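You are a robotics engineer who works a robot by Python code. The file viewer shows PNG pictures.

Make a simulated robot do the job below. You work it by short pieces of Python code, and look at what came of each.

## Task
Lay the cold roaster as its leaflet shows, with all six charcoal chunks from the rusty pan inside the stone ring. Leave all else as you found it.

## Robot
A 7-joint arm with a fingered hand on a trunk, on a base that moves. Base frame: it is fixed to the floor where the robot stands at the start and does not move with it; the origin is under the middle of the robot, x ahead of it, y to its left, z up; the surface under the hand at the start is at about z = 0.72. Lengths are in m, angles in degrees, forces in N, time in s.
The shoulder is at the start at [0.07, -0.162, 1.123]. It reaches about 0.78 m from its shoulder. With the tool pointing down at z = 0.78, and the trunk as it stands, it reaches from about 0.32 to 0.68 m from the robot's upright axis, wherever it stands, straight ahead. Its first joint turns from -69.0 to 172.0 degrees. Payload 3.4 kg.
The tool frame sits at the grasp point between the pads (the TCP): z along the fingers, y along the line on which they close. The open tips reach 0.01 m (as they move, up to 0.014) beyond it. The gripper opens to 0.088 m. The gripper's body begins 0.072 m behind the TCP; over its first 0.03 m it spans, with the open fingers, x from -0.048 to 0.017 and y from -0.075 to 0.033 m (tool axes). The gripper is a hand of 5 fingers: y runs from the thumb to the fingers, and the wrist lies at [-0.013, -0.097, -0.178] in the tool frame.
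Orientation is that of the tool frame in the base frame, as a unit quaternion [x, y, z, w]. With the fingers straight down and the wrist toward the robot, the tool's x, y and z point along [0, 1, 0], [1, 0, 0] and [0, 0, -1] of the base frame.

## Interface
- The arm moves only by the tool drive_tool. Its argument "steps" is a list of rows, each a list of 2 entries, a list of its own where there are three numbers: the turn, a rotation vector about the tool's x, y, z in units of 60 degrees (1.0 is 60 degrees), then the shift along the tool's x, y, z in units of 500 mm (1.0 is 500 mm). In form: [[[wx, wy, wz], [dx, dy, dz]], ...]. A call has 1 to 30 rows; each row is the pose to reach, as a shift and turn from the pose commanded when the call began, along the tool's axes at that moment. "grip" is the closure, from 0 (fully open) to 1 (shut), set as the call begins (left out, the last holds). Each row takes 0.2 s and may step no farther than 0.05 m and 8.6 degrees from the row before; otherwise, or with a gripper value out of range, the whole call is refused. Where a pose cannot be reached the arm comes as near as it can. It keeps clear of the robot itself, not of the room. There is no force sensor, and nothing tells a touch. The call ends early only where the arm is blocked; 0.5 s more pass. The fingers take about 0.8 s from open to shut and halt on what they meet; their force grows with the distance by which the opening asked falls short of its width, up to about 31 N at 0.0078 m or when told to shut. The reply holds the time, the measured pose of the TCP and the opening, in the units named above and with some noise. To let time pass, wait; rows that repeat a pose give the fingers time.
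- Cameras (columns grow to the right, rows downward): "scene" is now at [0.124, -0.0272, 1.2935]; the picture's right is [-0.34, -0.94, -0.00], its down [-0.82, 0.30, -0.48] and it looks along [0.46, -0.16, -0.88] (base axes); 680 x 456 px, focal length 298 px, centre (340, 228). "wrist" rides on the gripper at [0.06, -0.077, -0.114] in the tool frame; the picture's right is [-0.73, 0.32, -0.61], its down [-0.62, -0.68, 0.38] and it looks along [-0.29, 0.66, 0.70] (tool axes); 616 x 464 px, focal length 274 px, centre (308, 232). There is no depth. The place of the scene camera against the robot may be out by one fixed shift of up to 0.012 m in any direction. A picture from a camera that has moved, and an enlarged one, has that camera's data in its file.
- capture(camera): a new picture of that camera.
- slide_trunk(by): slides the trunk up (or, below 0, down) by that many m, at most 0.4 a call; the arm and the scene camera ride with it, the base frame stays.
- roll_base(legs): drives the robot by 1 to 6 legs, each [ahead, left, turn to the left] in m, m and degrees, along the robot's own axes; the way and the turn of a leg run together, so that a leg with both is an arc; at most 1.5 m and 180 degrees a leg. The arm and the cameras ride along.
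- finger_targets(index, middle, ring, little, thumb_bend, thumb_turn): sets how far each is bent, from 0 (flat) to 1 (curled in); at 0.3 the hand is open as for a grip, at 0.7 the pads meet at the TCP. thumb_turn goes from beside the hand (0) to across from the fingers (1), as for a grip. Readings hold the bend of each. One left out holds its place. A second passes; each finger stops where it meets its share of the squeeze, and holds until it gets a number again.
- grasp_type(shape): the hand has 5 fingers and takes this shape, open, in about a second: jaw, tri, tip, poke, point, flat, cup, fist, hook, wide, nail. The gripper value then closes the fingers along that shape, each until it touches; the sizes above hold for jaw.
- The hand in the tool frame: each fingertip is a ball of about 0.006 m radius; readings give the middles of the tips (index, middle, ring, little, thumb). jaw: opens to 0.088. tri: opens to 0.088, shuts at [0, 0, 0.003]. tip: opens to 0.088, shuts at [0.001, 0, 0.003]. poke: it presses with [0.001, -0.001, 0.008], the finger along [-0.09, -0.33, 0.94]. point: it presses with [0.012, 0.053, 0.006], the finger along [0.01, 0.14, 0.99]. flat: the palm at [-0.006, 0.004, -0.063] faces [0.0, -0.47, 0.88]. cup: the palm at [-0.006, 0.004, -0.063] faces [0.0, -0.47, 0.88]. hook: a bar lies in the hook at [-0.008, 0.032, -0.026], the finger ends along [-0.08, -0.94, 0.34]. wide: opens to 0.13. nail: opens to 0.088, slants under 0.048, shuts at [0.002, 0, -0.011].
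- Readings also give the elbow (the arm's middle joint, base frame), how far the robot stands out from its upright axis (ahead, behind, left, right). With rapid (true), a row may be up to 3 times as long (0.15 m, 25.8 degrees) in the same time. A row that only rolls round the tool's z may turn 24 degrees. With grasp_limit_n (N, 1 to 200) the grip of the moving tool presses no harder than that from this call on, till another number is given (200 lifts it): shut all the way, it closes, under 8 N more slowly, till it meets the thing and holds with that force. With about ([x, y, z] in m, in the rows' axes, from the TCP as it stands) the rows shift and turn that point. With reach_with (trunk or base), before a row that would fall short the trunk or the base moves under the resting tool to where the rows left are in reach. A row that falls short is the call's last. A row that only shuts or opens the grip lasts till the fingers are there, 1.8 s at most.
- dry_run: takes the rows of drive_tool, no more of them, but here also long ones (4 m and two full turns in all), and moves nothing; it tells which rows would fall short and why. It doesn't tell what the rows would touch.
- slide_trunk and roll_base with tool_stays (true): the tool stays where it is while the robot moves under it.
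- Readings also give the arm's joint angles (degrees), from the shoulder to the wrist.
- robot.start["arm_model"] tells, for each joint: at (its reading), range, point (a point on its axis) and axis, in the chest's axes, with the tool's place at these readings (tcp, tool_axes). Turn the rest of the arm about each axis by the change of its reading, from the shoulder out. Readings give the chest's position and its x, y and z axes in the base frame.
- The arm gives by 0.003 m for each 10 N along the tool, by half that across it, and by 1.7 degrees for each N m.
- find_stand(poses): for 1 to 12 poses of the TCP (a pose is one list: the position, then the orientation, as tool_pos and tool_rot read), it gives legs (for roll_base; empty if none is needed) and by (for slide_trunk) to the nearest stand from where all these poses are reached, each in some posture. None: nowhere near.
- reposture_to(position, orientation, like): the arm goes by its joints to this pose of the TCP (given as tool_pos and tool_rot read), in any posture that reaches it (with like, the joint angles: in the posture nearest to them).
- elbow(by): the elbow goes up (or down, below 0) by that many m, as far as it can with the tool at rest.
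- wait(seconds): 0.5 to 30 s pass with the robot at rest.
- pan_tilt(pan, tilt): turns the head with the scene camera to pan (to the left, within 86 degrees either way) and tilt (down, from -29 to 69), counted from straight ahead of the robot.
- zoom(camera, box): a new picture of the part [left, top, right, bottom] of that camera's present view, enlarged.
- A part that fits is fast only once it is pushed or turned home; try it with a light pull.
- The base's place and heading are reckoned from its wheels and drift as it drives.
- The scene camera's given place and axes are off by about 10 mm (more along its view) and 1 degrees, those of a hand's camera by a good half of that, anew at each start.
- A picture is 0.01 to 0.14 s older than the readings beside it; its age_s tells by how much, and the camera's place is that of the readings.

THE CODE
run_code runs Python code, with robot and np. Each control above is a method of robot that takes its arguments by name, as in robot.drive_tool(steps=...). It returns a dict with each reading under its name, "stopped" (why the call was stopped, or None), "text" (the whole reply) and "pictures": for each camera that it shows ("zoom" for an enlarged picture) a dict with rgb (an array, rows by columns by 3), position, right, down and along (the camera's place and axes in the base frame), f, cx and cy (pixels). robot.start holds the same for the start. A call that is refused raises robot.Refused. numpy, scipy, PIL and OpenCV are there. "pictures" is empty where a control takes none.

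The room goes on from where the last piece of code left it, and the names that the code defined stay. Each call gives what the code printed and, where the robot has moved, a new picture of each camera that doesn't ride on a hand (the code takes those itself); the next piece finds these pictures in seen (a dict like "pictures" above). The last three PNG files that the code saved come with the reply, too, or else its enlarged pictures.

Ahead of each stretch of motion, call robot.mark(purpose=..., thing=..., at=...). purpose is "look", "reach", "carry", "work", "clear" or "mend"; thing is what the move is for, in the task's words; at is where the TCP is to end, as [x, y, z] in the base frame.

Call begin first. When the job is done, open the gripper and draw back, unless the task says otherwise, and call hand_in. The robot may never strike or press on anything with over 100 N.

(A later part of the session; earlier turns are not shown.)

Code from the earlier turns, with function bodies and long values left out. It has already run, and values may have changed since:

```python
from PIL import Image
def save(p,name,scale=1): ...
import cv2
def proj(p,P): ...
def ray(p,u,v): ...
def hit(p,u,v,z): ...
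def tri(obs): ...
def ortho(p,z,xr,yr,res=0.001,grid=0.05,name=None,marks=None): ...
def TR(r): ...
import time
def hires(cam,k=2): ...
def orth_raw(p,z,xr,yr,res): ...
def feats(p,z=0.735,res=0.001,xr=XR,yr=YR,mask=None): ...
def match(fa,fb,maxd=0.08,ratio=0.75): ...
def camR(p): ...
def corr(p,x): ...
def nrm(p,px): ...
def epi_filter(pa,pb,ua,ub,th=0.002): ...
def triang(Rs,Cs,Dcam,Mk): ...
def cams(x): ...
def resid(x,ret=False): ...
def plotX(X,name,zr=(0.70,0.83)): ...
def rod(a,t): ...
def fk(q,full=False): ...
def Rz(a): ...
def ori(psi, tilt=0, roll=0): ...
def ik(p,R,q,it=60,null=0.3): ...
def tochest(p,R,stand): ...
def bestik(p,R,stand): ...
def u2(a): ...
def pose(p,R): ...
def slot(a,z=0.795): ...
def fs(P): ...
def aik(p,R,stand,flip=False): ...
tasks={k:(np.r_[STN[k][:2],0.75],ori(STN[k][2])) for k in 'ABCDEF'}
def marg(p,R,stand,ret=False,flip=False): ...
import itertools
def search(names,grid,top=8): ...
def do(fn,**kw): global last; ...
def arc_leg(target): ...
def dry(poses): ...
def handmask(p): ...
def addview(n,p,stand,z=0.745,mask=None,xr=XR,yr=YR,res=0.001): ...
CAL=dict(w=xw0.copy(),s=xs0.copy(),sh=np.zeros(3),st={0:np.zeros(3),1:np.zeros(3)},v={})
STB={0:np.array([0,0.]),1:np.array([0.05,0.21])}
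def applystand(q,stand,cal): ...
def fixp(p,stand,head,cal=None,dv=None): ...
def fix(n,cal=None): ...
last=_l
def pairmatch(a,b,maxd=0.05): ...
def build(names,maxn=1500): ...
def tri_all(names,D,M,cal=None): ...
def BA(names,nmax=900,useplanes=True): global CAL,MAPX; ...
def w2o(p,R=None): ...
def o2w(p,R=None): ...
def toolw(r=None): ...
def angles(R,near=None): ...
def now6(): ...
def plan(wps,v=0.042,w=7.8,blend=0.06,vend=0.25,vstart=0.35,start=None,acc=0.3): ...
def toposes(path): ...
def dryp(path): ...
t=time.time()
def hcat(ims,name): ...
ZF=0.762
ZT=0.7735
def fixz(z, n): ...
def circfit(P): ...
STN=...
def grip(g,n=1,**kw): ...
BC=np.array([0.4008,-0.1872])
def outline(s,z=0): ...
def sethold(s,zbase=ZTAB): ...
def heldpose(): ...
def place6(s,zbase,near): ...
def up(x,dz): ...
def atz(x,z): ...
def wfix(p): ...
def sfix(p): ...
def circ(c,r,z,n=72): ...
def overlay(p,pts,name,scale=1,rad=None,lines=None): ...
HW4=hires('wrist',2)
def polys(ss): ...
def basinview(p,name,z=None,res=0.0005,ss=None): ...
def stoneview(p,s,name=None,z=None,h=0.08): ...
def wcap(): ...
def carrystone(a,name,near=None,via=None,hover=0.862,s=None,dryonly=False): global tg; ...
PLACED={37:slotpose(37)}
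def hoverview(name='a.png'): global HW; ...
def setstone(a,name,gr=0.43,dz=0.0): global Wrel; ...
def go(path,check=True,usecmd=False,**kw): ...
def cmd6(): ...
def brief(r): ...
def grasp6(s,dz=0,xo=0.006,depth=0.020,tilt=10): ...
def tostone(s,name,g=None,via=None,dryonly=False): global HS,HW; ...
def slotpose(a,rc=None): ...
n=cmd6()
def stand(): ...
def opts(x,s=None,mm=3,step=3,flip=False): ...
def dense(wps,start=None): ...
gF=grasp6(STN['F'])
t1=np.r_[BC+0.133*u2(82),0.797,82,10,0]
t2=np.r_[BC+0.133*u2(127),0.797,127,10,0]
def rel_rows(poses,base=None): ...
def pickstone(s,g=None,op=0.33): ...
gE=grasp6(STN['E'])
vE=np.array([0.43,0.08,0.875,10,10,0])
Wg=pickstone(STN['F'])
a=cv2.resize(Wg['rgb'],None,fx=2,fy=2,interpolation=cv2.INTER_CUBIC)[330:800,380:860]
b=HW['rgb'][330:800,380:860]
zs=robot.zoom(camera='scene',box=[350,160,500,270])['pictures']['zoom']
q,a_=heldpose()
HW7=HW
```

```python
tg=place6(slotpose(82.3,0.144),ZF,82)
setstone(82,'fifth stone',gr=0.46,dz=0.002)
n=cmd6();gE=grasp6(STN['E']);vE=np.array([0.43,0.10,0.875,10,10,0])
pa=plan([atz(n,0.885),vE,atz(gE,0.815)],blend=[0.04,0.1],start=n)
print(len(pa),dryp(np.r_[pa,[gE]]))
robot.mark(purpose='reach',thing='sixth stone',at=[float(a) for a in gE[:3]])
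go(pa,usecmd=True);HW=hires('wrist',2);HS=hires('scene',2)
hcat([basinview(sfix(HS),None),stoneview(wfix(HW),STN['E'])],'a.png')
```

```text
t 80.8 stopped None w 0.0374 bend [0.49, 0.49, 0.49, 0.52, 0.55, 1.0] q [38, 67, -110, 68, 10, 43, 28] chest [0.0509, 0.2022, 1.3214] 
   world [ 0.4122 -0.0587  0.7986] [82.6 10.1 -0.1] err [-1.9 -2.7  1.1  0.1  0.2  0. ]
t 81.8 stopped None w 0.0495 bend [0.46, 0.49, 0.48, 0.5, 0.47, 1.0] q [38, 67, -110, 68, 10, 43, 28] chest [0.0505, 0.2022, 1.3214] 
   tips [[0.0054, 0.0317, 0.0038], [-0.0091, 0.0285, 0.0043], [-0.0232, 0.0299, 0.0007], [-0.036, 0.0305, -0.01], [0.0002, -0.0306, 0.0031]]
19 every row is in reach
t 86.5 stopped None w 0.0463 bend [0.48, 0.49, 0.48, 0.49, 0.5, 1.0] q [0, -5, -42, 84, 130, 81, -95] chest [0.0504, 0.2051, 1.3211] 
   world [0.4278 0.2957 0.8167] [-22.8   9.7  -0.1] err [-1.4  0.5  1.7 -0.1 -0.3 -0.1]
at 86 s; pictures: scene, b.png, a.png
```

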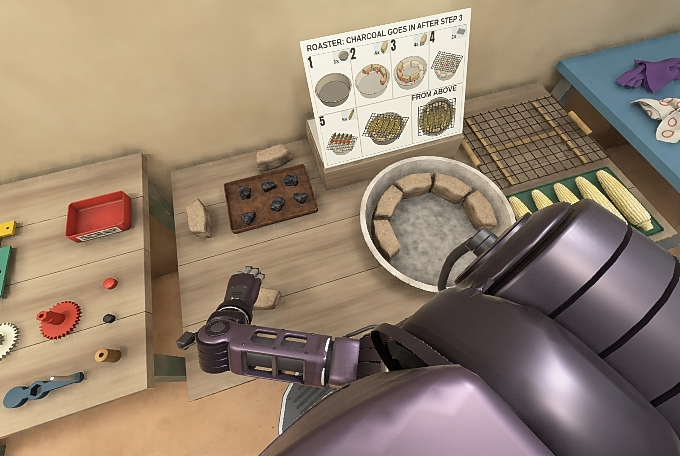

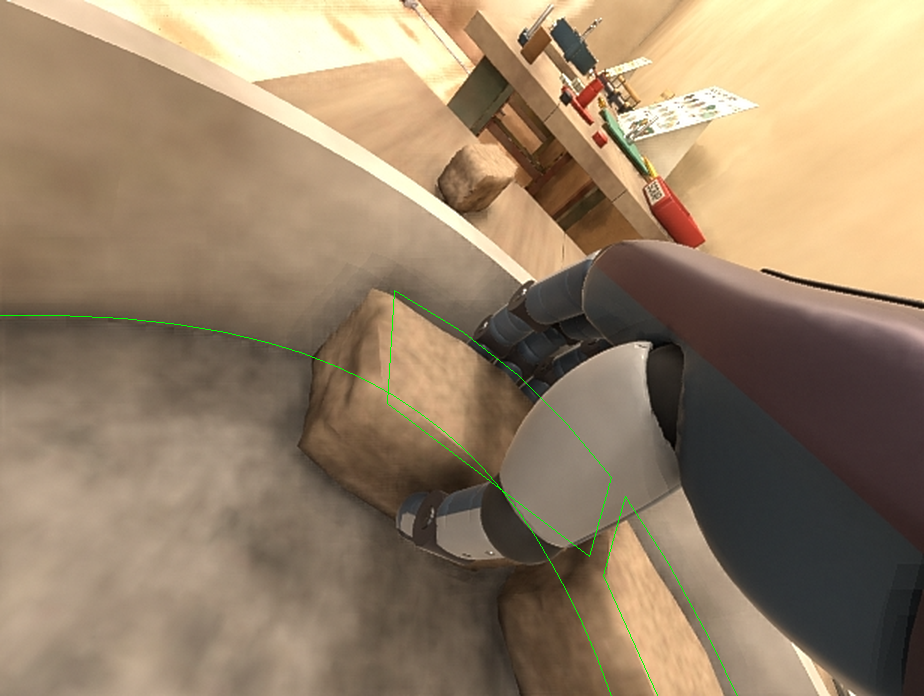

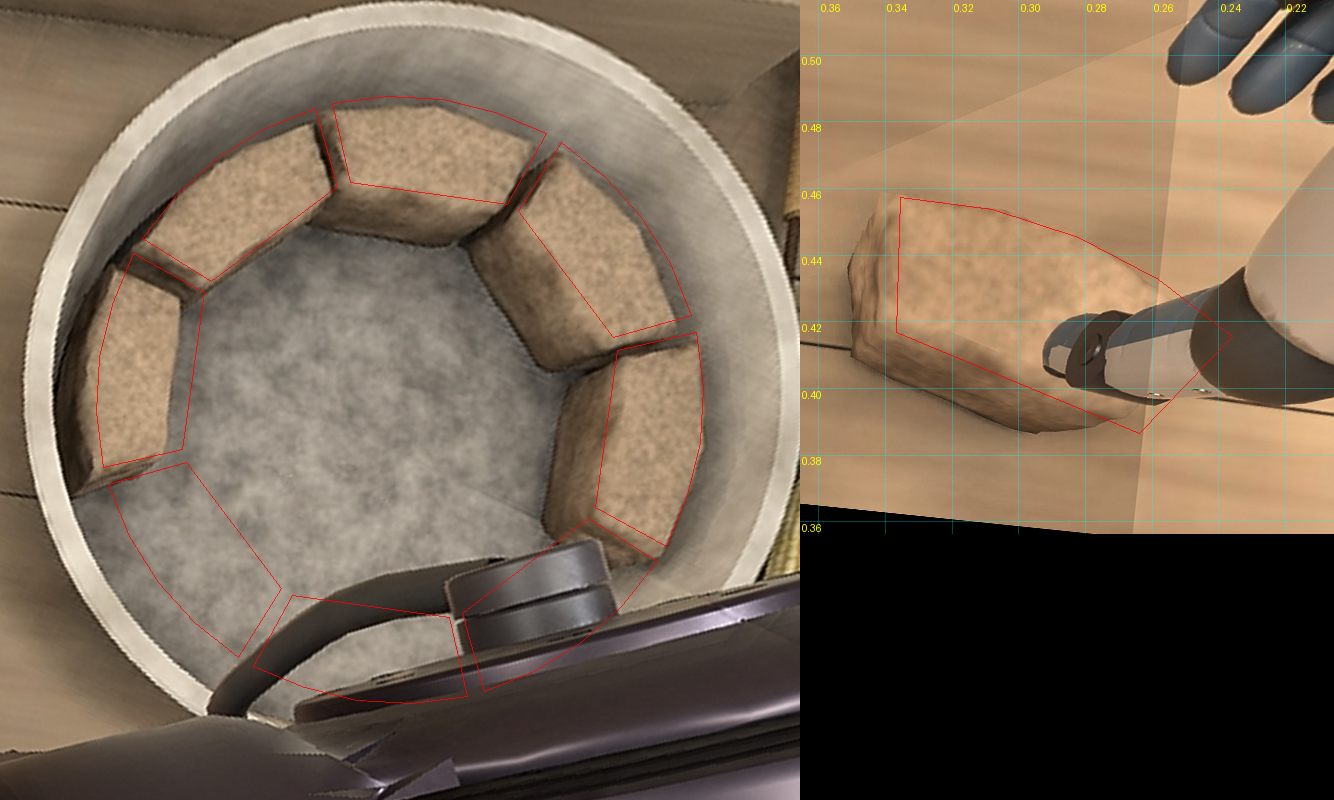

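```python
STN['E']=(0.437,0.2865,-22.7);gE=grasp6(STN['E'])
t2=np.r_[BC+0.134*u2(128),0.797,128,10,0]
for via in ([0.43,0.10,0.9,10,10,0],[0.45,0.12,0.9,50,10,0],[0.45,0.05,0.9,-10,10,0],[0.40,0.10,0.9,90,10,0]):
    print(via,dryp(dense([gE,atz(gE,0.80),np.array(via),atz(t2,0.9),t2])))
```

```text
[0.43, 0.1, 0.9, 10, 10, 0] every row is in reach
[0.45, 0.12, 0.9, 50, 10, 0] every row is in reach
[0.45, 0.05, 0.9, -10, 10, 0] every row is in reach
[0.4, 0.1, 0.9, 90, 10, 0] every row is in reach
at 86 s; pictures: scene
```

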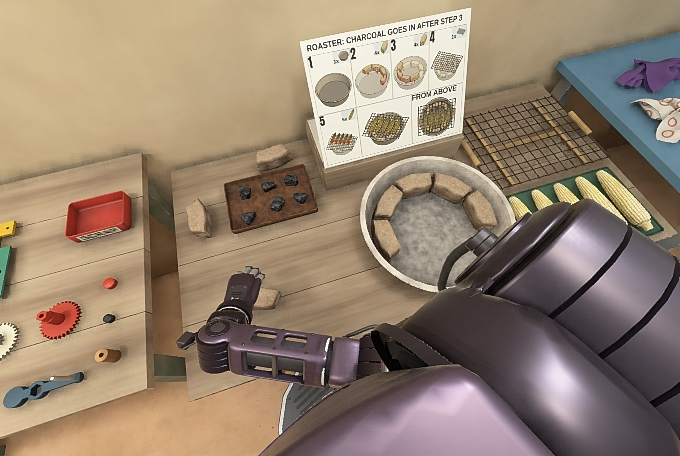

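```python
Wg=pickstone(STN['E'])
tg=place6(slotpose(127.5,0.143),ZF,128);n=now6()
pa=plan([atz(n,0.80),[0.43,0.13,0.905,55,10,0],atz(tg,0.905),atz(tg,0.862)],blend=[0.035,0.1,0.035])
print(len(pa),dryp(np.r_[pa,[tg]]))
robot.mark(purpose='carry',thing='sixth stone',at=[float(v) for v in tg[:3]])
go(pa);hoverview()
def sceneview(name='b.png',box=[350,160,530,300]):
    global zs
    zs=robot.zoom(camera='scene',box=box)['pictures']['zoom'];q,a_=heldpose()
    overlay(sfix(zs),[],name,1.6,lines=[circ(BC,0.179,0.831),outline((*q[:2],a_[0]),q[2]+0.0545)]+[outline(s,ZF+0.0545) for s in PLACED.values()])
sceneview()
```

```text
t 88.1 stopped None w 0.0577 bend [0.43, 0.44, 0.43, 0.44, 0.44, 0.99] q [10, -2, -55, 64, 138, 78, -76] chest [0.0507, 0.2053, 1.3213] 
   world [0.431  0.294  0.7528] [-22.8  10.1  -0.1] err [ 1.4 -2.1 -0.7 -0.1  0.1 -0.1]
t 89.4 stopped None w 0.0396 bend [0.52, 0.52, 0.52, 0.55, 0.53, 1.0] q [9, -2, -55, 65, 139, 78, -76] chest [0.0505, 0.2051, 1.3213] 
   tips [[0.0054, 0.0264, 0.0024], [-0.0094, 0.026, 0.0027], [-0.0228, 0.0269, 0.0003], [-0.0354, 0.0252, -0.0099], [0.0007, -0.0301, 0.0033]]
24 every row is in reach
t 95.3 stopped None w 0.0342 bend [0.53, 0.53, 0.53, 0.56, 0.55, 1.0] q [36, 80, -98, 88, 138, -56, -144] chest [0.0506, 0.2025, 1.3185] 
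   world [ 0.3131 -0.0814  0.8605] [127.4  10.   -0.4] err [-2.5  1.9 -1.5 -0.3  0.1 -0.3]
[ 0.3114 -0.0717  0.8267] [ 1.271e+02 -1.000e-01 -3.000e-01]
at 95 s; pictures: scene, a.png, b.png
```

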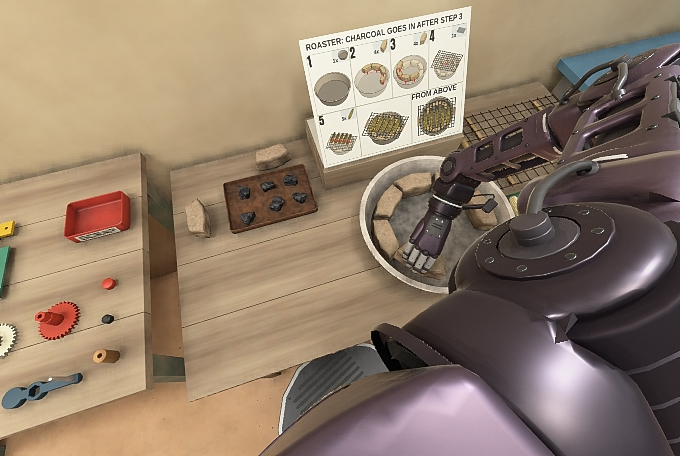

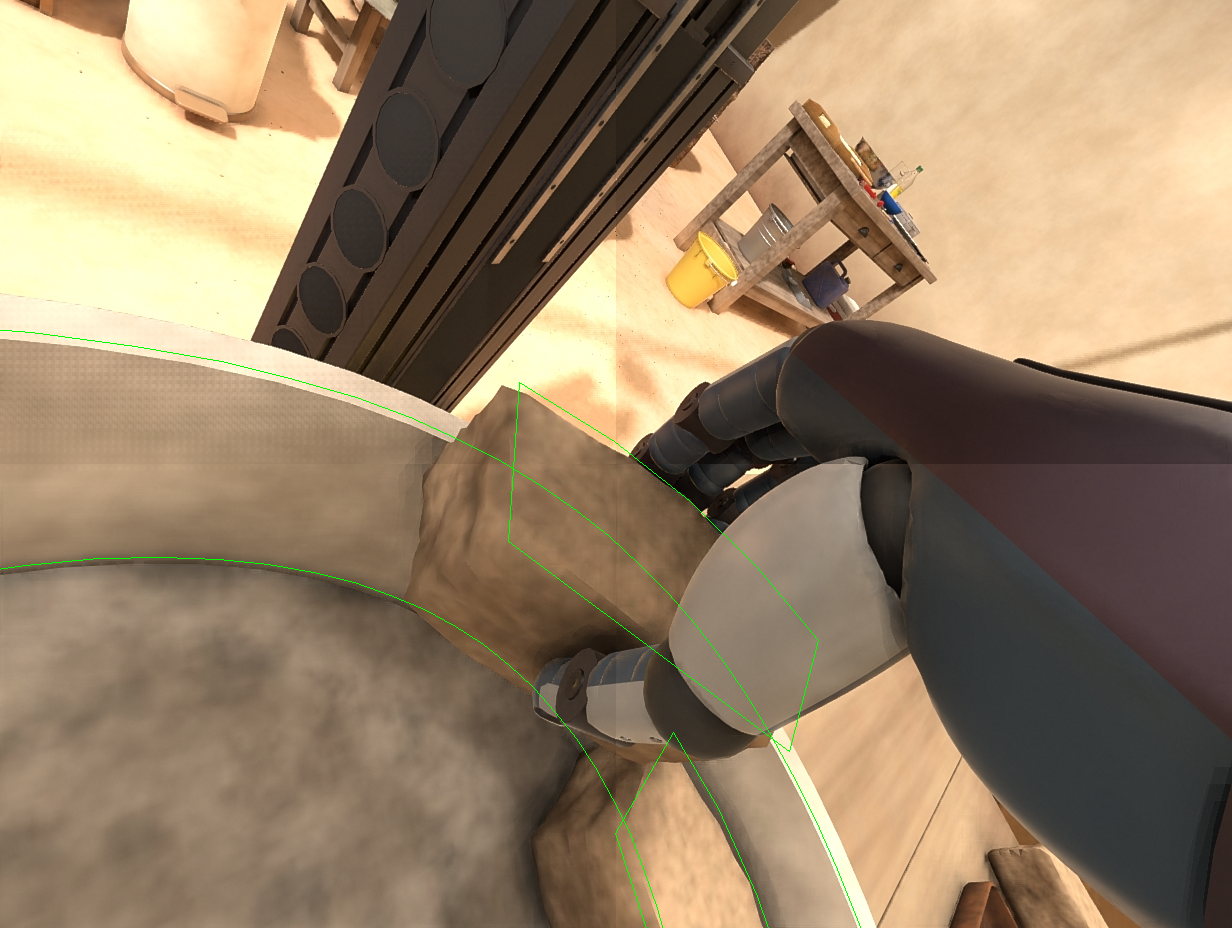

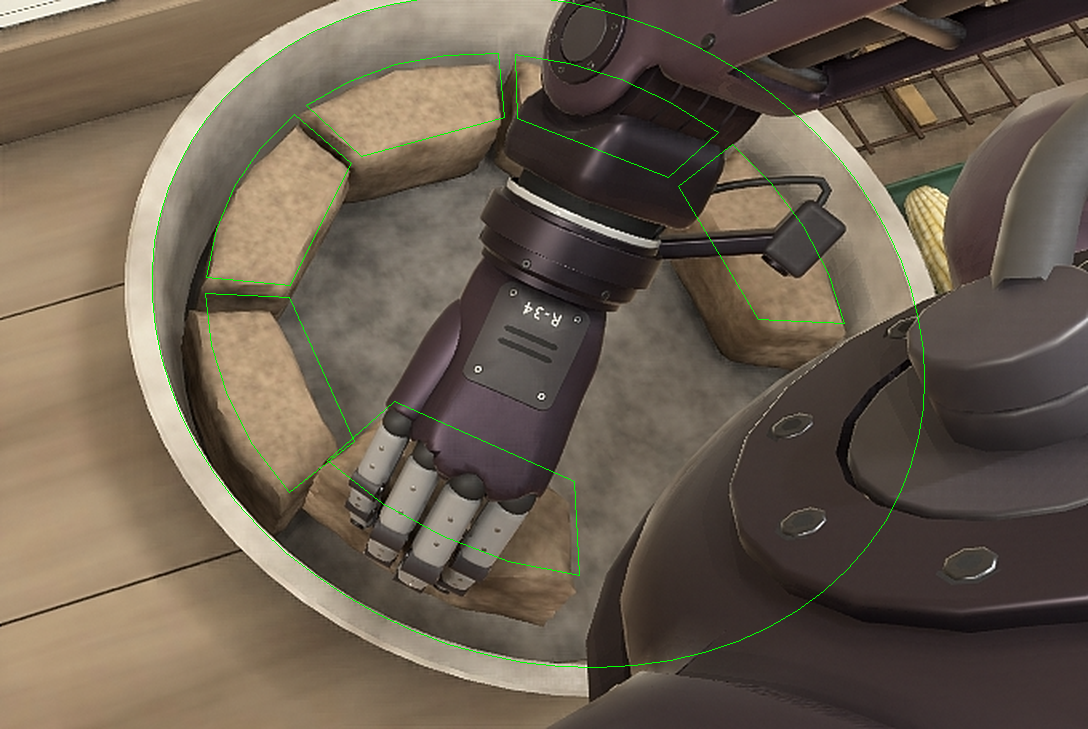

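```python
def stereo(pa_,pb_,z,xr,yr,res=0.0005,ma=None,mb=None,maxd=0.02,th=0.006):
    fa=feats(pa_,z,res,xr,yr,ma);fb=feats(pb_,z,res,xr,yr,mb);i,j=match(fa,fb,maxd,0.8)
    D=np.stack([nrm(pa_,fa['px'][i]),nrm(pb_,fb['px'][j])],1)
    X,E=triang(np.array([camR(pa_),camR(pb_)]),np.array([pa_['position'],pb_['position']]),D,np.ones((len(i),2),bool))
    e=np.linalg.norm(E,axis=2).max(1);return X[e<th]
xr=(0.2,0.6);yr=(-0.39,0.01);HW8=HW
for nm,w_ in (('now',HW8),('prev',HW7)):
  for z in (0.762,0.812):
    X=stereo(wfix(w_),sfix(HS),z,xr,yr,ma=handmask(w_),th=0.012);rr=np.hypot(X[:,0]-BC[0],X[:,1]-BC[1])
    for nn,m in (('floor',(rr<0.15)&(X[:,2]<0.775)),('top',(rr>0.1)&(rr<0.16)&(X[:,2]>0.8))):
        if m.sum(): print(nm,z,nn,m.sum(),np.percentile(X[m,2],[25,50,75]).round(4))
```

```text
now 0.762 floor 52 [0.7581 0.7584 0.7588]
now 0.812 top 10 [0.8108 0.8111 0.8112]
prev 0.762 floor 25 [0.7567 0.757  0.7574]
prev 0.812 top 6 [0.8099 0.8099 0.8099]
at 95 s; pictures: none, as the robot has not moved
```

```python
def heldmask(p):
    m=handmask(p);H,W=m.shape
    cv2.fillPoly(m,[(np.array([[500,360],[400,470],[395,610],[620,780],[790,770],[760,500]])*W/1232).astype(np.int32)],0);return m
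for nme,p_ in (('W4',HW4),('W7',HW7),('W8',HW8)): addview(nme,p_,1,z=0.76,mask=heldmask(p_),xr=(0.15,0.9),yr=(-0.5,0.5))
addview('S5',HS,1,z=0.76,xr=(0.15,0.9),yr=(-0.5,0.5))
t=time.time();TT,XX,MM=BA(['W0','S0','S1','W1','S2','W2','S3','W4','W7','W8','S5'],nmax=1000);print(time.time()-t)
```

```text
Traceback (most recent call last):
  File "code45", line 6, in <module>
    t=time.time();TT,XX,MM=BA(['W0','S0','S1','W1','S2','W2','S3','W4','W7','W8','S5'],nmax=1000);print(time.time()-t)
                           ~~^^^^^^^^^^^^^^^^^^^^^^^^^^^^^^^^^^^^^^^^^^^^^^^^^^^^^^^^^^^^^^^^^^^^
  File "code22", line 73, in BA
    if len(idx)>nmax: idx=rng.choice(idx,nmax,replace=False,p=w/w.sum())
                          ~~~~~~~~~~^^^^^^^^^^^^^^^^^^^^^^^^^^^^^^^^^^^^
ValueError: Probabilities contain NaN
at 95 s; pictures: none, as the robot has not moved
```

```python
names=['W0','S0','S1','W1','S2','W2','S3','W4','W7','W8','S5']
T_,D_,M_=build(names);print(dict(zip(names,M_.sum(0))))
names=[n for n,c in zip(names,M_.sum(0)) if c>10]
t=time.time();TT,XX,MM=BA(names,nmax=1000);print(time.time()-t)
```

```text
{'W0': np.int64(1366), 'S0': np.int64(1789), 'S1': np.int64(1786), 'W1': np.int64(389), 'S2': np.int64(1713), 'W2': np.int64(521), 'S3': np.int64(1761), 'W4': np.int64(289), 'W7': np.int64(43), 'W8': np.int64(0), 'S5': np.int64(1257)}
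w [-0.02 -0.2   0.07 -0.25 -0.16  6.6 ] sd [0.07 0.07 0.09 0.91 0.63 0.91]
s [ 0.7  -0.06  0.5   0.3  -4.72 17.73] sh [ 8.  -0.   2.2]
stand 1 [-0.56 -3.99  0.47]
W0 1366 [-0.03 -0.01 -0.02  0.29  0.99  0.13]
S0 1789 [ 0.01  0.01  0.03 -0.48  0.07 -0.08]
S1 1786 [ 0.   -0.02  0.02 -0.55 -0.12  0.2 ]
W1 389 [-0.   -0.06 -0.02 -0.7  -0.87  0.19]
S2 1713 [-0.03 -0.02 -0.02  0.64  0.19  0.22]
W2 521 [-0.05 -0.01  0.09 -0.22  0.02 -0.04]
S3 1761 [ 0.01  0.01 -0.01  0.3  -0.08 -0.09]
W4 289 [-0.05  0.03 -0.05  0.23  0.5   0.19]
W7 43 [ 0.13  0.04  0.01  0.39 -0.64 -0.31]
S5 1257 [ 0.01  0.02 -0.02  0.09 -0.08 -0.18]
tracks 3262 2792 0.00040653818981214714
floor 881 0.7616
top 373 0.7726
table 35 0.7178
16.90912389755249
at 95 s; pictures: none, as the robot has not moved
```

```python
ZP=0.7575;HT=0.0535
tg=place6(slotpose(127.6,0.143),ZP,128)
setstone(127,'sixth stone',gr=0.46,dz=0.001)
i1=ortho(fix('S3'),ZT,(0.62,0.80),(0.29,0.45),0.0003,grid=0.02);i2=ortho(fix('W0'),ZT,(0.62,0.80),(0.29,0.45),0.0003,grid=0.02);hcat([i1,i2],'a.png')
i1=ortho(fix('S3'),ZT,(0.74,0.88),(0.03,0.19),0.0003,grid=0.02);i2=ortho(fix('W0'),ZT,(0.74,0.88),(0.03,0.19),0.0003,grid=0.02);hcat([i1,i2],'c.png')
```

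```text
t 97.1 stopped None w 0.0341 bend [0.54, 0.54, 0.53, 0.57, 0.55, 1.0] q [29, 68, -96, 70, 143, -58, -153] chest [0.0512, 0.2021, 1.3188] 
   world [ 0.3175 -0.0854  0.7944] [127.5  10.2  -0.2] err [ 2.1 -1.9  2.1 -0.3  0.3 -0. ]
t 98.2 stopped None w 0.0481 bend [0.48, 0.52, 0.49, 0.48, 0.48, 1.0] q [29, 68, -96, 69, 143, -58, -153] chest [0.0535, 0.2015, 1.3173] 
   tips [[0.004, 0.0308, 0.0037], [-0.0085, 0.0254, 0.0036], [-0.0227, 0.0287, 0.0002], [-0.0362, 0.0322, -0.0096], [-0.0005, -0.0333, 0.0019]]
at 98 s; pictures: scene, b.png, a.png, c.png
```

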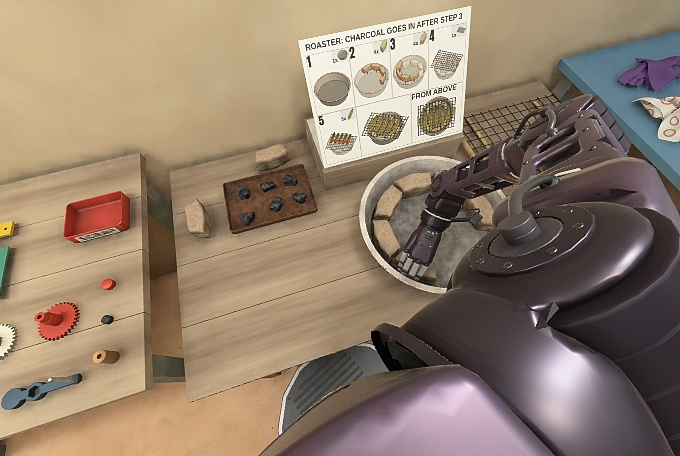

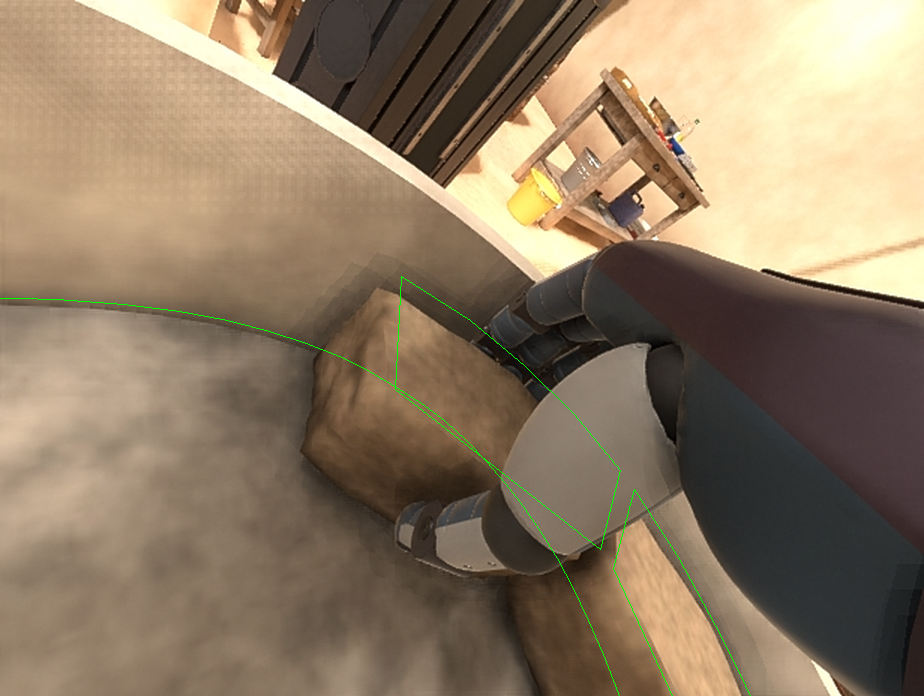

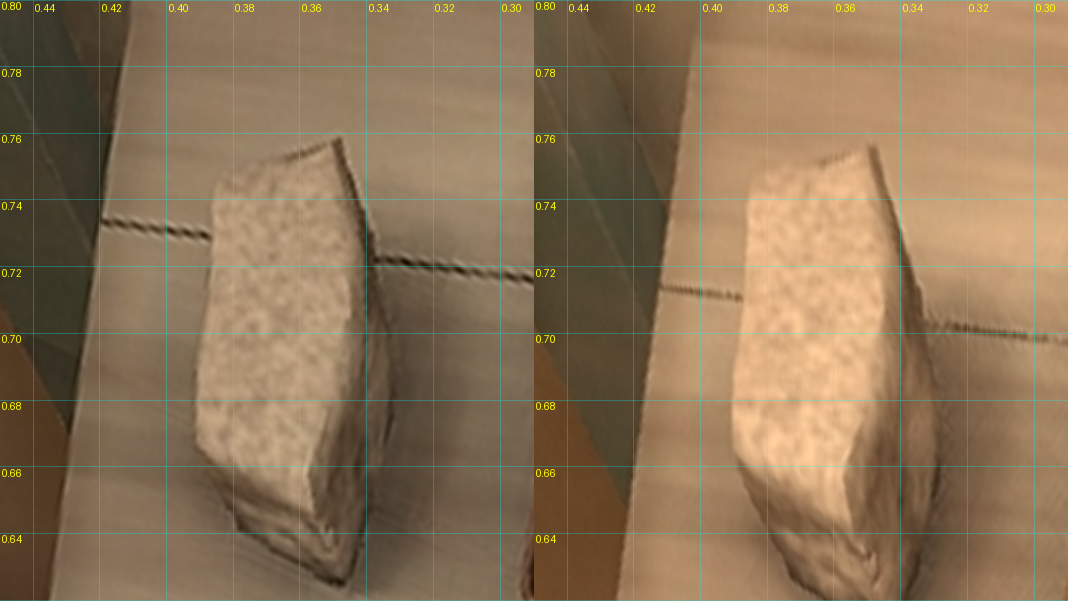

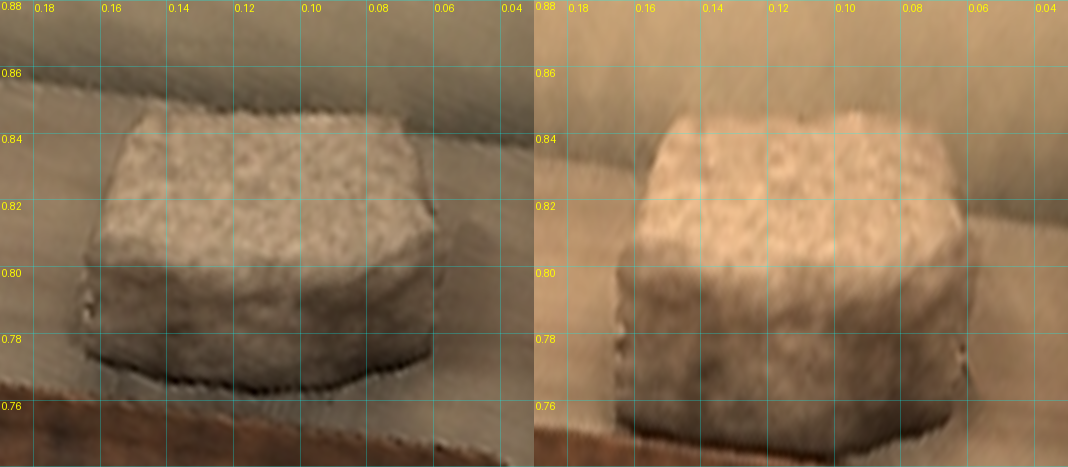

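```python
STN['G']=(0.7035,0.3525,-94.4);STN['H']=(0.810,0.109,180.5)
def graspT(s,xo=0.006,depth=0.016,tilt=-8,roll=0,top=None):
    x,y,a=s;psi=(a+180+90)%360-90;p=np.array([x,y])-0.0115*u2(a)+xo*u2(psi+90);return np.r_[p,(top or ZT)-depth,psi,tilt,roll]
def T6(x): return (np.array(x[:3]),ori(*x[3:]))
gG=graspT(STN['G'],0.012);gH=graspT(STN['H']);print(gG,gH)
p172=graspT(slotpose(172,0.144),top=0.811);p143=graspT(slotpose(-143,0.144),0.012,top=0.811)
tasks.update(G=T6(gG),H=T6(gH),Gu=T6(up(gG,0.07)),Hu=T6(up(gH,0.07)),t172=T6(p172),t143=T6(p143),t172u=T6(atz(p172,0.9)),t143u=T6(atz(p143,0.9)))
out=[]
for s in itertools.product([0.1,0.13,0.16,0.19,0.22],[0.0,0.05,0.1,0.15,0.2],[0,10,20,30,40]):
    if np.hypot(s[0]-0.308,s[1]-0.417)<0.29: continue
    a=max((min(marg(*tasks[k],(*s,cz)) for k in('G','H','Gu','Hu')),cz) for cz in (1.05,1.1,1.15,1.2))
    if a[0]<8: continue
    b=max((min(marg(*tasks[k],(*s,cz)) for k in('t172','t143','t172u','t143u')),cz) for cz in (1.15,1.2,1.25,1.3,1.35,1.4))
    out.append((min(a[0],b[0]),s,np.round(a,2),np.round(b,2)))
out.sort(key=lambda a:-a[0])
for o in out[:14]: print(o)
print(fs([pose(*w2o(*tasks[k])) for k in('G','H')]),fs([pose(*w2o(*tasks[k])) for k in('G','H','t172','t143')]))
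```

```text
[ 0.69241764  0.36488673  0.7575     85.6        -8.          0.        ] [ 0.8214472   0.11510013  0.7575      0.5        -8.          0.        ]
(np.float64(17.125656098222777), (0.22, 0.1, 10), array([19.64,  1.05]), array([17.13,  1.4 ]))
(np.float64(16.055835975660614), (0.19, 0.1, 10), array([16.06,  1.05]), array([19.21,  1.4 ]))
(np.float64(15.129261986550802), (0.16, 0.1, 20), array([24.67,  1.05]), array([15.13,  1.4 ]))
(np.float64(14.117123847297165), (0.19, 0.1, 20), array([27.19,  1.15]), array([14.12,  1.4 ]))
(np.float64(13.800660930964938), (0.19, 0.15, 10), array([26.47,  1.05]), array([13.8,  1.4]))
(np.float64(13.356383964008018), (0.19, 0.05, 20), array([20.98,  1.05]), array([13.36,  1.4 ]))
(np.float64(12.865277708320946), (0.1, 0.1, 30), array([16.6 ,  1.05]), array([12.87,  1.4 ]))
(np.float64(12.231644526728076), (0.13, 0.1, 30), array([28.6,  1.1]), array([12.23,  1.4 ]))
(np.float64(11.796943515847037), (0.13, 0.1, 20), array([11.8 ,  1.05]), array([18.08,  1.4 ]))
(np.float64(11.536938737571557), (0.13, 0.05, 30), array([11.54,  1.05]), array([11.65,  1.4 ]))
(np.float64(11.461244192851893), (0.22, 0.1, 20), array([25.96,  1.2 ]), array([11.46,  1.4 ]))
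(np.float64(11.365858391296229), (0.16, 0.15, 10), array([23.68,  1.05]), array([11.37,  1.4 ]))
(np.float64(11.258669101632265), (0.22, 0.05, 20), array([21.9,  1.1]), array([11.26,  1.4 ]))
(np.float64(11.123430866976832), (0.19, 0.15, 20), array([33.31,  1.2 ]), array([11.12,  1.4 ]))
legs: [[0.075, -0.075, 0.0], [0.0, 0.0, 30.0]]
by: -0.3 legs: [[0.075, -0.075, 0.0], [0.0, 0.0, 15.0]]
by: -0.4
at 98 s; pictures: scene
```

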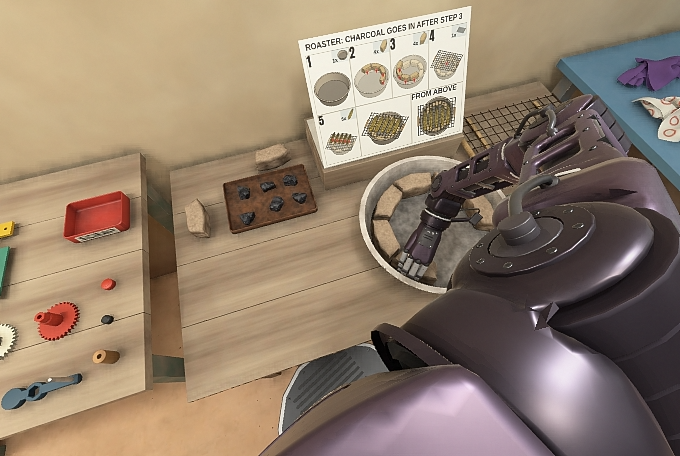

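```python
for s in [(0.18,0.12,15)]:
    for k,czs in (('H',(1.1,1.15,1.2)),('G',(1.05,1.1,1.15)),('t172',(1.3,1.35,1.42)),('t172u',(1.3,1.35,1.42)),('t143',(1.3,1.35,1.42)),('t143u',(1.3,1.35,1.42))):
        for cz in czs:
            o=[marg(*tasks[k],(*s,cz),True,f) for f in (False,True)]
            print(k,cz,[(round(m),None if q is None else list(q.round().astype(int))) for m,q in o].__repr__().replace('np.int64',''))
grid=[s for s in itertools.product([-0.05,0,0.05,0.1,0.15],[-0.05,0,0.05,0.1,0.15],[-15,0,15,30],[1.15,1.2,1.25,1.3])]
search(['t172','t172u','t143','t143u'],grid,12)
grid=[s for s in itertools.product([0.1,0.15,0.2],[0.1,0.15,0.2],[0,15,30,45],[1.15,1.2,1.25,1.3]) if np.hypot(s[0]-0.308,s[1]-0.417)>0.285]
search(['G','Gu','H','Hu'],grid,12)
```

```text
H 1.1 [(32, [(85), (30), (-115), (70), (64), (-49), (72)]), (32, [(85), (30), (-115), (70), (-116), (49), (-108)])]
H 1.15 [(35, [(76), (27), (-111), (62), (60), (-46), (70)]), (35, [(76), (27), (-111), (62), (-120), (46), (-110)])]
H 1.2 [(33, [(68), (23), (-106), (51), (58), (-42), (66)]), (33, [(68), (23), (-106), (51), (-122), (42), (-114)])]
G 1.05 [(28, [(80), (5), (-94), (59), (94), (-53), (-20)]), (21, [(94), (0), (-125), (59), (-52), (36), (151)])]
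G 1.1 [(26, [(72), (3), (-89), (52), (88), (-52), (-25)]), (22, [(85), (-1), (-120), (52), (-59), (37), (150)])]
G 1.15 [(20, [(67), (-1), (-90), (42), (90), (-48), (-33)]), (20, [(67), (-1), (-90), (42), (-90), (48), (147)])]
t172 1.3 [(18, [(-45), (68), (-61), (114), (-54), (-63), (139)]), (18, [(-45), (68), (-61), (114), (126), (63), (-41)])]
t172 1.35 [(24, [(-40), (60), (-62), (102), (-55), (-57), (140)]), (24, [(-40), (60), (-62), (102), (125), (57), (-40)])]
t172 1.42 [(28, [(-36), (48), (-57), (82), (-61), (-45), (144)]), (32, [(-31), (50), (-65), (82), (121), (49), (-34)])]
t172u 1.3 [(3, [(-45), (84), (-76), (135), (-58), (-78), (142)]), (3, [(-45), (84), (-76), (135), (122), (78), (-38)])]
t172u 1.35 [(11, [(-51), (76), (-61), (126), (-55), (-70), (140)]), (11, [(-51), (76), (-61), (126), (125), (70), (-40)])]
t172u 1.42 [(21, [(-45), (65), (-59), (111), (-54), (-60), (138)]), (21, [(-45), (65), (-59), (111), (126), (60), (-42)])]
t143 1.3 [(19, [(-11), (80), (-102), (94), (-91), (-50), (153)]), (34, [(-24), (81), (-88), (94), (87), (47), (-27)])]
t143 1.35 [(15, [(-4), (71), (-111), (81), (-89), (-51), (157)]), (38, [(-26), (71), (-80), (81), (81), (43), (-22)])]
t143 1.42 [(23, [(-43), (20), (30), (58), (101), (-46), (-116)]), (41, [(-23), (57), (-76), (58), (66), (40), (-7)])]
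t143u 1.3 [(-48, [(-114), (53), (30), (113), (-151), (-17), (-172)]), (-48, [(-114), (53), (30), (113), (29), (17), (8)])]
t143u 1.35 [(-20, [(-86), (34), (30), (105), (116), (-26), (-94)]), (-20, [(-86), (34), (30), (105), (-64), (26), (86)])]
t143u 1.42 [(18, [(-8), (78), (-106), (90), (-90), (-50), (154)]), (35, [(-26), (78), (-84), (90), (86), (46), (-26)])]
['t172', 't172u', 't143', 't143u']
(-0.05, 0.15, -15, 1.3) [41. 24. 52. 47.]
(-0.05, 0.1, -15, 1.3) [33. 20. 56. 44.]
(-0.05, 0.15, 0, 1.3) [39. 19. 52. 48.]
(-0.05, 0.05, -15, 1.3) [25. 17. 56. 37.]
(-0.05, 0.15, -15, 1.25) [34. 17. 51. 42.]
(0, 0.15, -15, 1.3) [37. 17. 55. 45.]
(-0.05, 0.1, 0, 1.3) [32. 14. 58. 39.]
(0, 0.15, 0, 1.3) [34. 13. 52. 25.]
(-0.05, 0.1, -15, 1.25) [28. 12. 53. 37.]
(0, 0.1, -15, 1.3) [30. 12. 55. 36.]
(-0.05, 0.15, -15, 1.2) [25. 12. 47. 37.]
(-0.05, 0.15, 0, 1.25) [29. 12. 55. 28.]
['G', 'Gu', 'H', 'Hu']
(0.2, 0.15, 45, 1.3) [43. 52. 49. 45.]
(0.15, 0.15, 45, 1.25) [40. 47. 41. 44.]
(0.2, 0.15, 45, 1.25) [54. 49. 47. 40.]
(0.15, 0.15, 45, 1.2) [49. 45. 47. 39.]
(0.1, 0.2, 45, 1.15) [45. 39. 44. 38.]
(0.2, 0.15, 30, 1.25) [42. 45. 44. 36.]
(0.2, 0.1, 45, 1.25) [52. 47. 43. 36.]
(0.1, 0.15, 45, 1.15) [44. 39. 45. 36.]
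(0.15, 0.1, 45, 1.2) [44. 44. 43. 36.]
(0.2, 0.15, 45, 1.2) [50. 44. 42. 34.]
(0.2, 0.15, 30, 1.2) [46. 42. 38. 33.]
(0.15, 0.15, 30, 1.2) [32. 42. 43. 37.]
at 98 s; pictures: none, as the robot has not moved
```

```python
n=cmd6()
pa=plan([atz(n,0.89),[0.52,0.22,0.88,5,-4,0]],blend=0.045,start=n)
print(len(pa),dryp(pa))
robot.mark(purpose='reach',thing='seventh stone',at=[float(a) for a in gH[:3]])
go(pa,usecmd=True)
HS6=hires('scene',2);HS6f=sfix(HS6)
basinview(HS6f,'a.png',z=0.811,res=0.0004)
do('roll_base',legs=[arc_leg((0.18,0.125,14.5))]);print(last['robot x, y, heading'],last['tool_pos'])
do('slide_trunk',by=-0.16,tool_stays=True);print(last['tool_pos'],last['elbow'])
CUR=2;STB[2]=np.array(last['robot x, y, heading'][:2]);CAL['st'][2]=CAL['st'][1].copy()
HW=hires('wrist',2);HS=hires('scene',2);save(HW,'b.png')
```

```text
21 every row is in reach
t 104.3 stopped None w 0.0464 bend [0.48, 0.49, 0.48, 0.48, 0.5, 1.0] q [14, 21, -36, 102, 0, -78, 49] chest [0.0511, 0.2055, 1.3203] 
   world [0.5207 0.2205 0.8789] [ 5.1 -3.8  0.1] err [ 0.7  0.5 -1.1  0.1  0.2  0.1]
t 106.4 stopped None w 0.0464 bend [0.48, 0.49, 0.48, 0.48, 0.5, 1.0] q [14, 21, -36, 103, 0, -78, 49] chest [0.1808, 0.1188, 1.3202] 
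[0.1761, 0.12, 14.9] [0.6505, 0.1359, 0.8787]
t 111.1 stopped None w 0.0464 bend [0.48, 0.49, 0.48, 0.48, 0.5, 1.0] q [84, 42, -104, 123, 42, -81, 99] chest [0.1815, 0.117, 1.161] 
[0.6509, 0.1355, 0.8786] [0.5718, -0.1378, 1.1252]
at 111 s; pictures: scene, a.png, b.png
```

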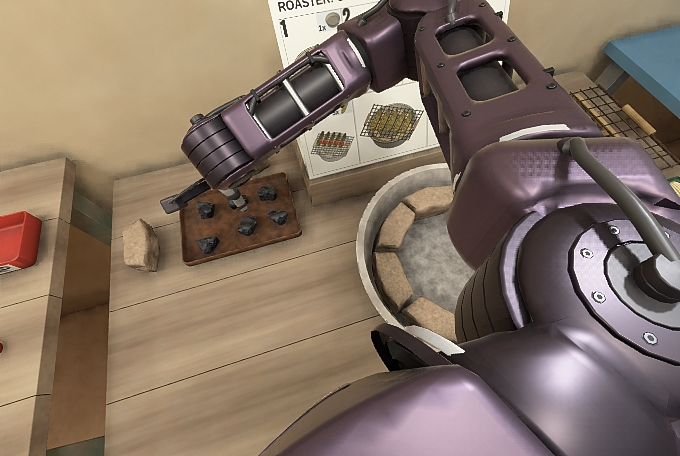

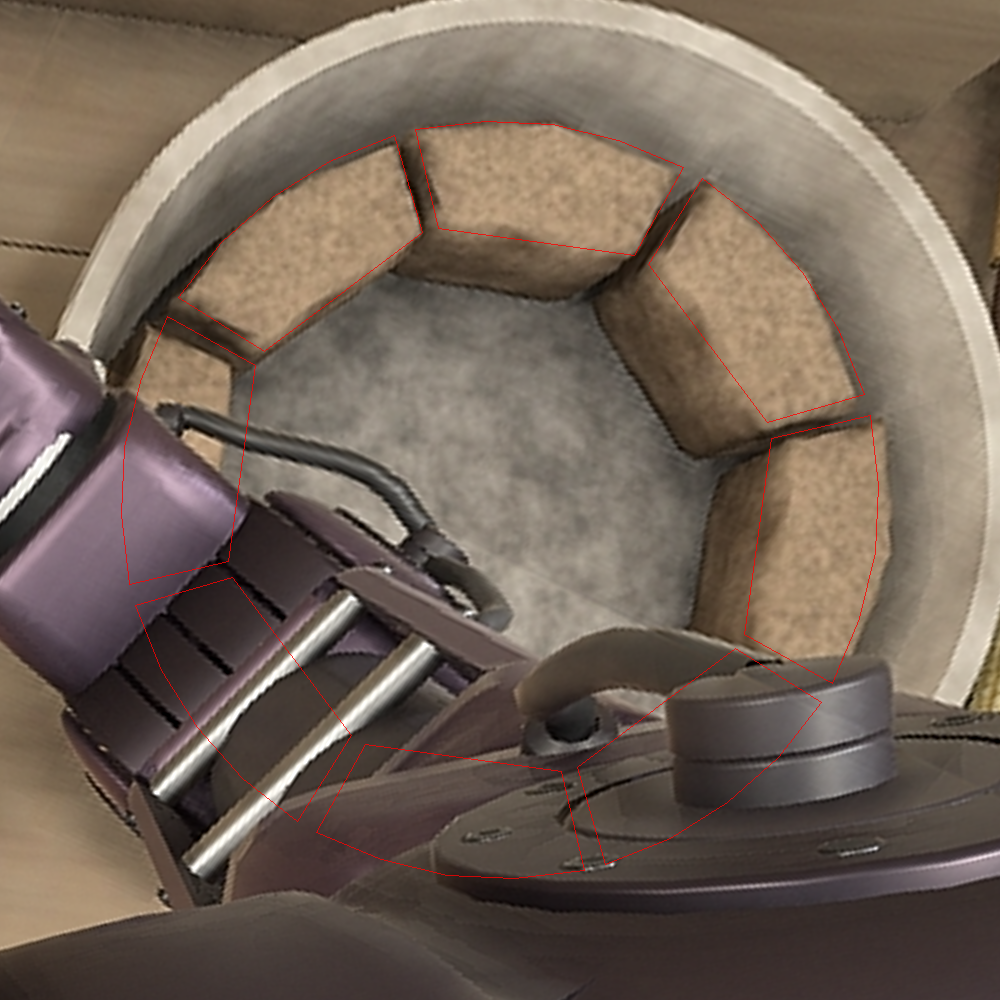

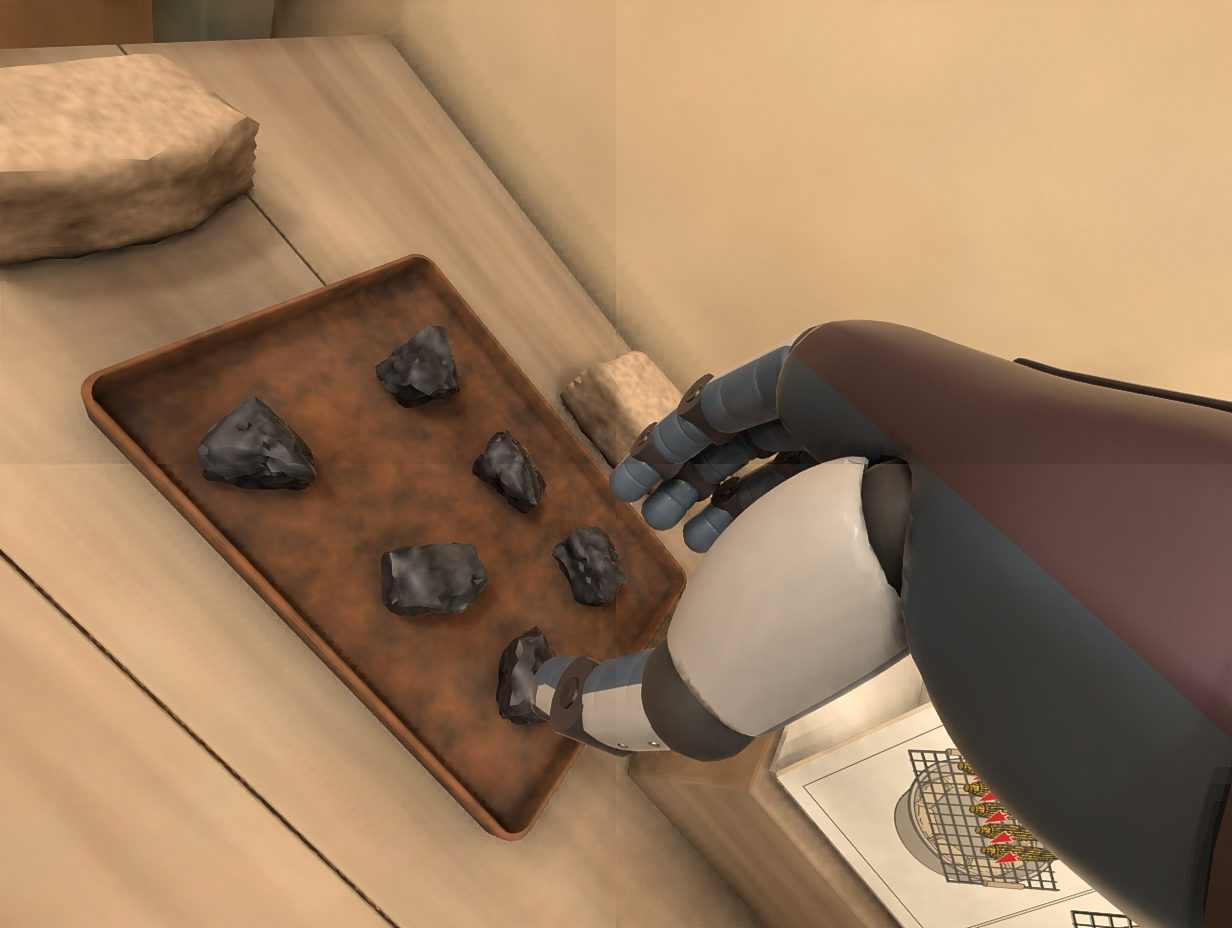

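```python
addview('W9',HW,2,z=0.73,xr=(0.3,0.95),yr=(-0.4,0.5));addview('S7',HS,2,z=0.745,xr=(0.2,0.95),yr=(-0.5,0.5))
names=['W0','S0','S1','S2','W2','S3','W4','S5','W9','S7']
TT,XX,MM=BA(names,nmax=1000)
gH=graspT(STN['H'],top=0.772)
pa=plan([atz(gH,0.86),atz(gH,0.812)],blend=0.05)
print(len(pa),dryp(np.r_[pa,[gH]]))
go(pa);print(last['elbow']);HW=hires('wrist',2)
hcat([stoneview(wfix(HW),STN['H']),stoneview(fix('W9'),STN['G'])],'a.png');save(HW,'b.png')
```

```text
w [-0.12 -0.15  0.15 -0.66  0.43  5.76] sd [0.08 0.08 0.1  1.01 0.84 1.16]
s [ 7.100e-01  1.000e-02  5.800e-01  8.600e-01 -4.310e+00  1.705e+01] sh [8.  1.  2.7]
stand 1 [-0.18 -4.34  0.47]
stand 2 [-2.49 -1.97  0.46]
W0 1342 [-0.01 -0.01 -0.03  0.27  0.22  0.05]
S0 1794 [-0.02 -0.    0.04 -0.05  0.03 -0.12]
S1 1845 [ 0.    0.    0.   -0.2  -0.16  0.05]
S2 1789 [-0.03  0.01 -0.04  0.05  0.13  0.22]
W2 526 [ 0.   -0.    0.08 -0.05 -0.11  0.12]
S3 1803 [ 0.   -0.01 -0.    0.15 -0.05 -0.04]
W4 288 [-0.01  0.01 -0.05 -0.08 -0.05 -0.11]
S5 1505 [ 0.01  0.01 -0.   -0.07  0.01 -0.19]
W9 339 [ 0.01 -0.    0.01 -0.16 -0.05  0.07]
S7 980 [ 0.04 -0.01  0.01  0.12  0.03  0.14]
tracks 3632 3038 0.000409377208777792
floor 900 0.7617
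top 349 0.7728
table 30 0.7178
8 every row is in reach
t 113.7 stopped None w 0.0463 bend [0.48, 0.49, 0.48, 0.48, 0.5, 1.0] q [82, 30, -108, 70, 61, -52, 70] chest [0.1824, 0.1176, 1.156] 
   world [0.8219 0.1152 0.8124] [ 0.8 -8.1  0.2] err [ 0.5  0.1  0.4  0.3 -0.1  0.2]
[0.5913, -0.0775, 1.1068]
at 114 s; pictures: scene, a.png, b.png
```

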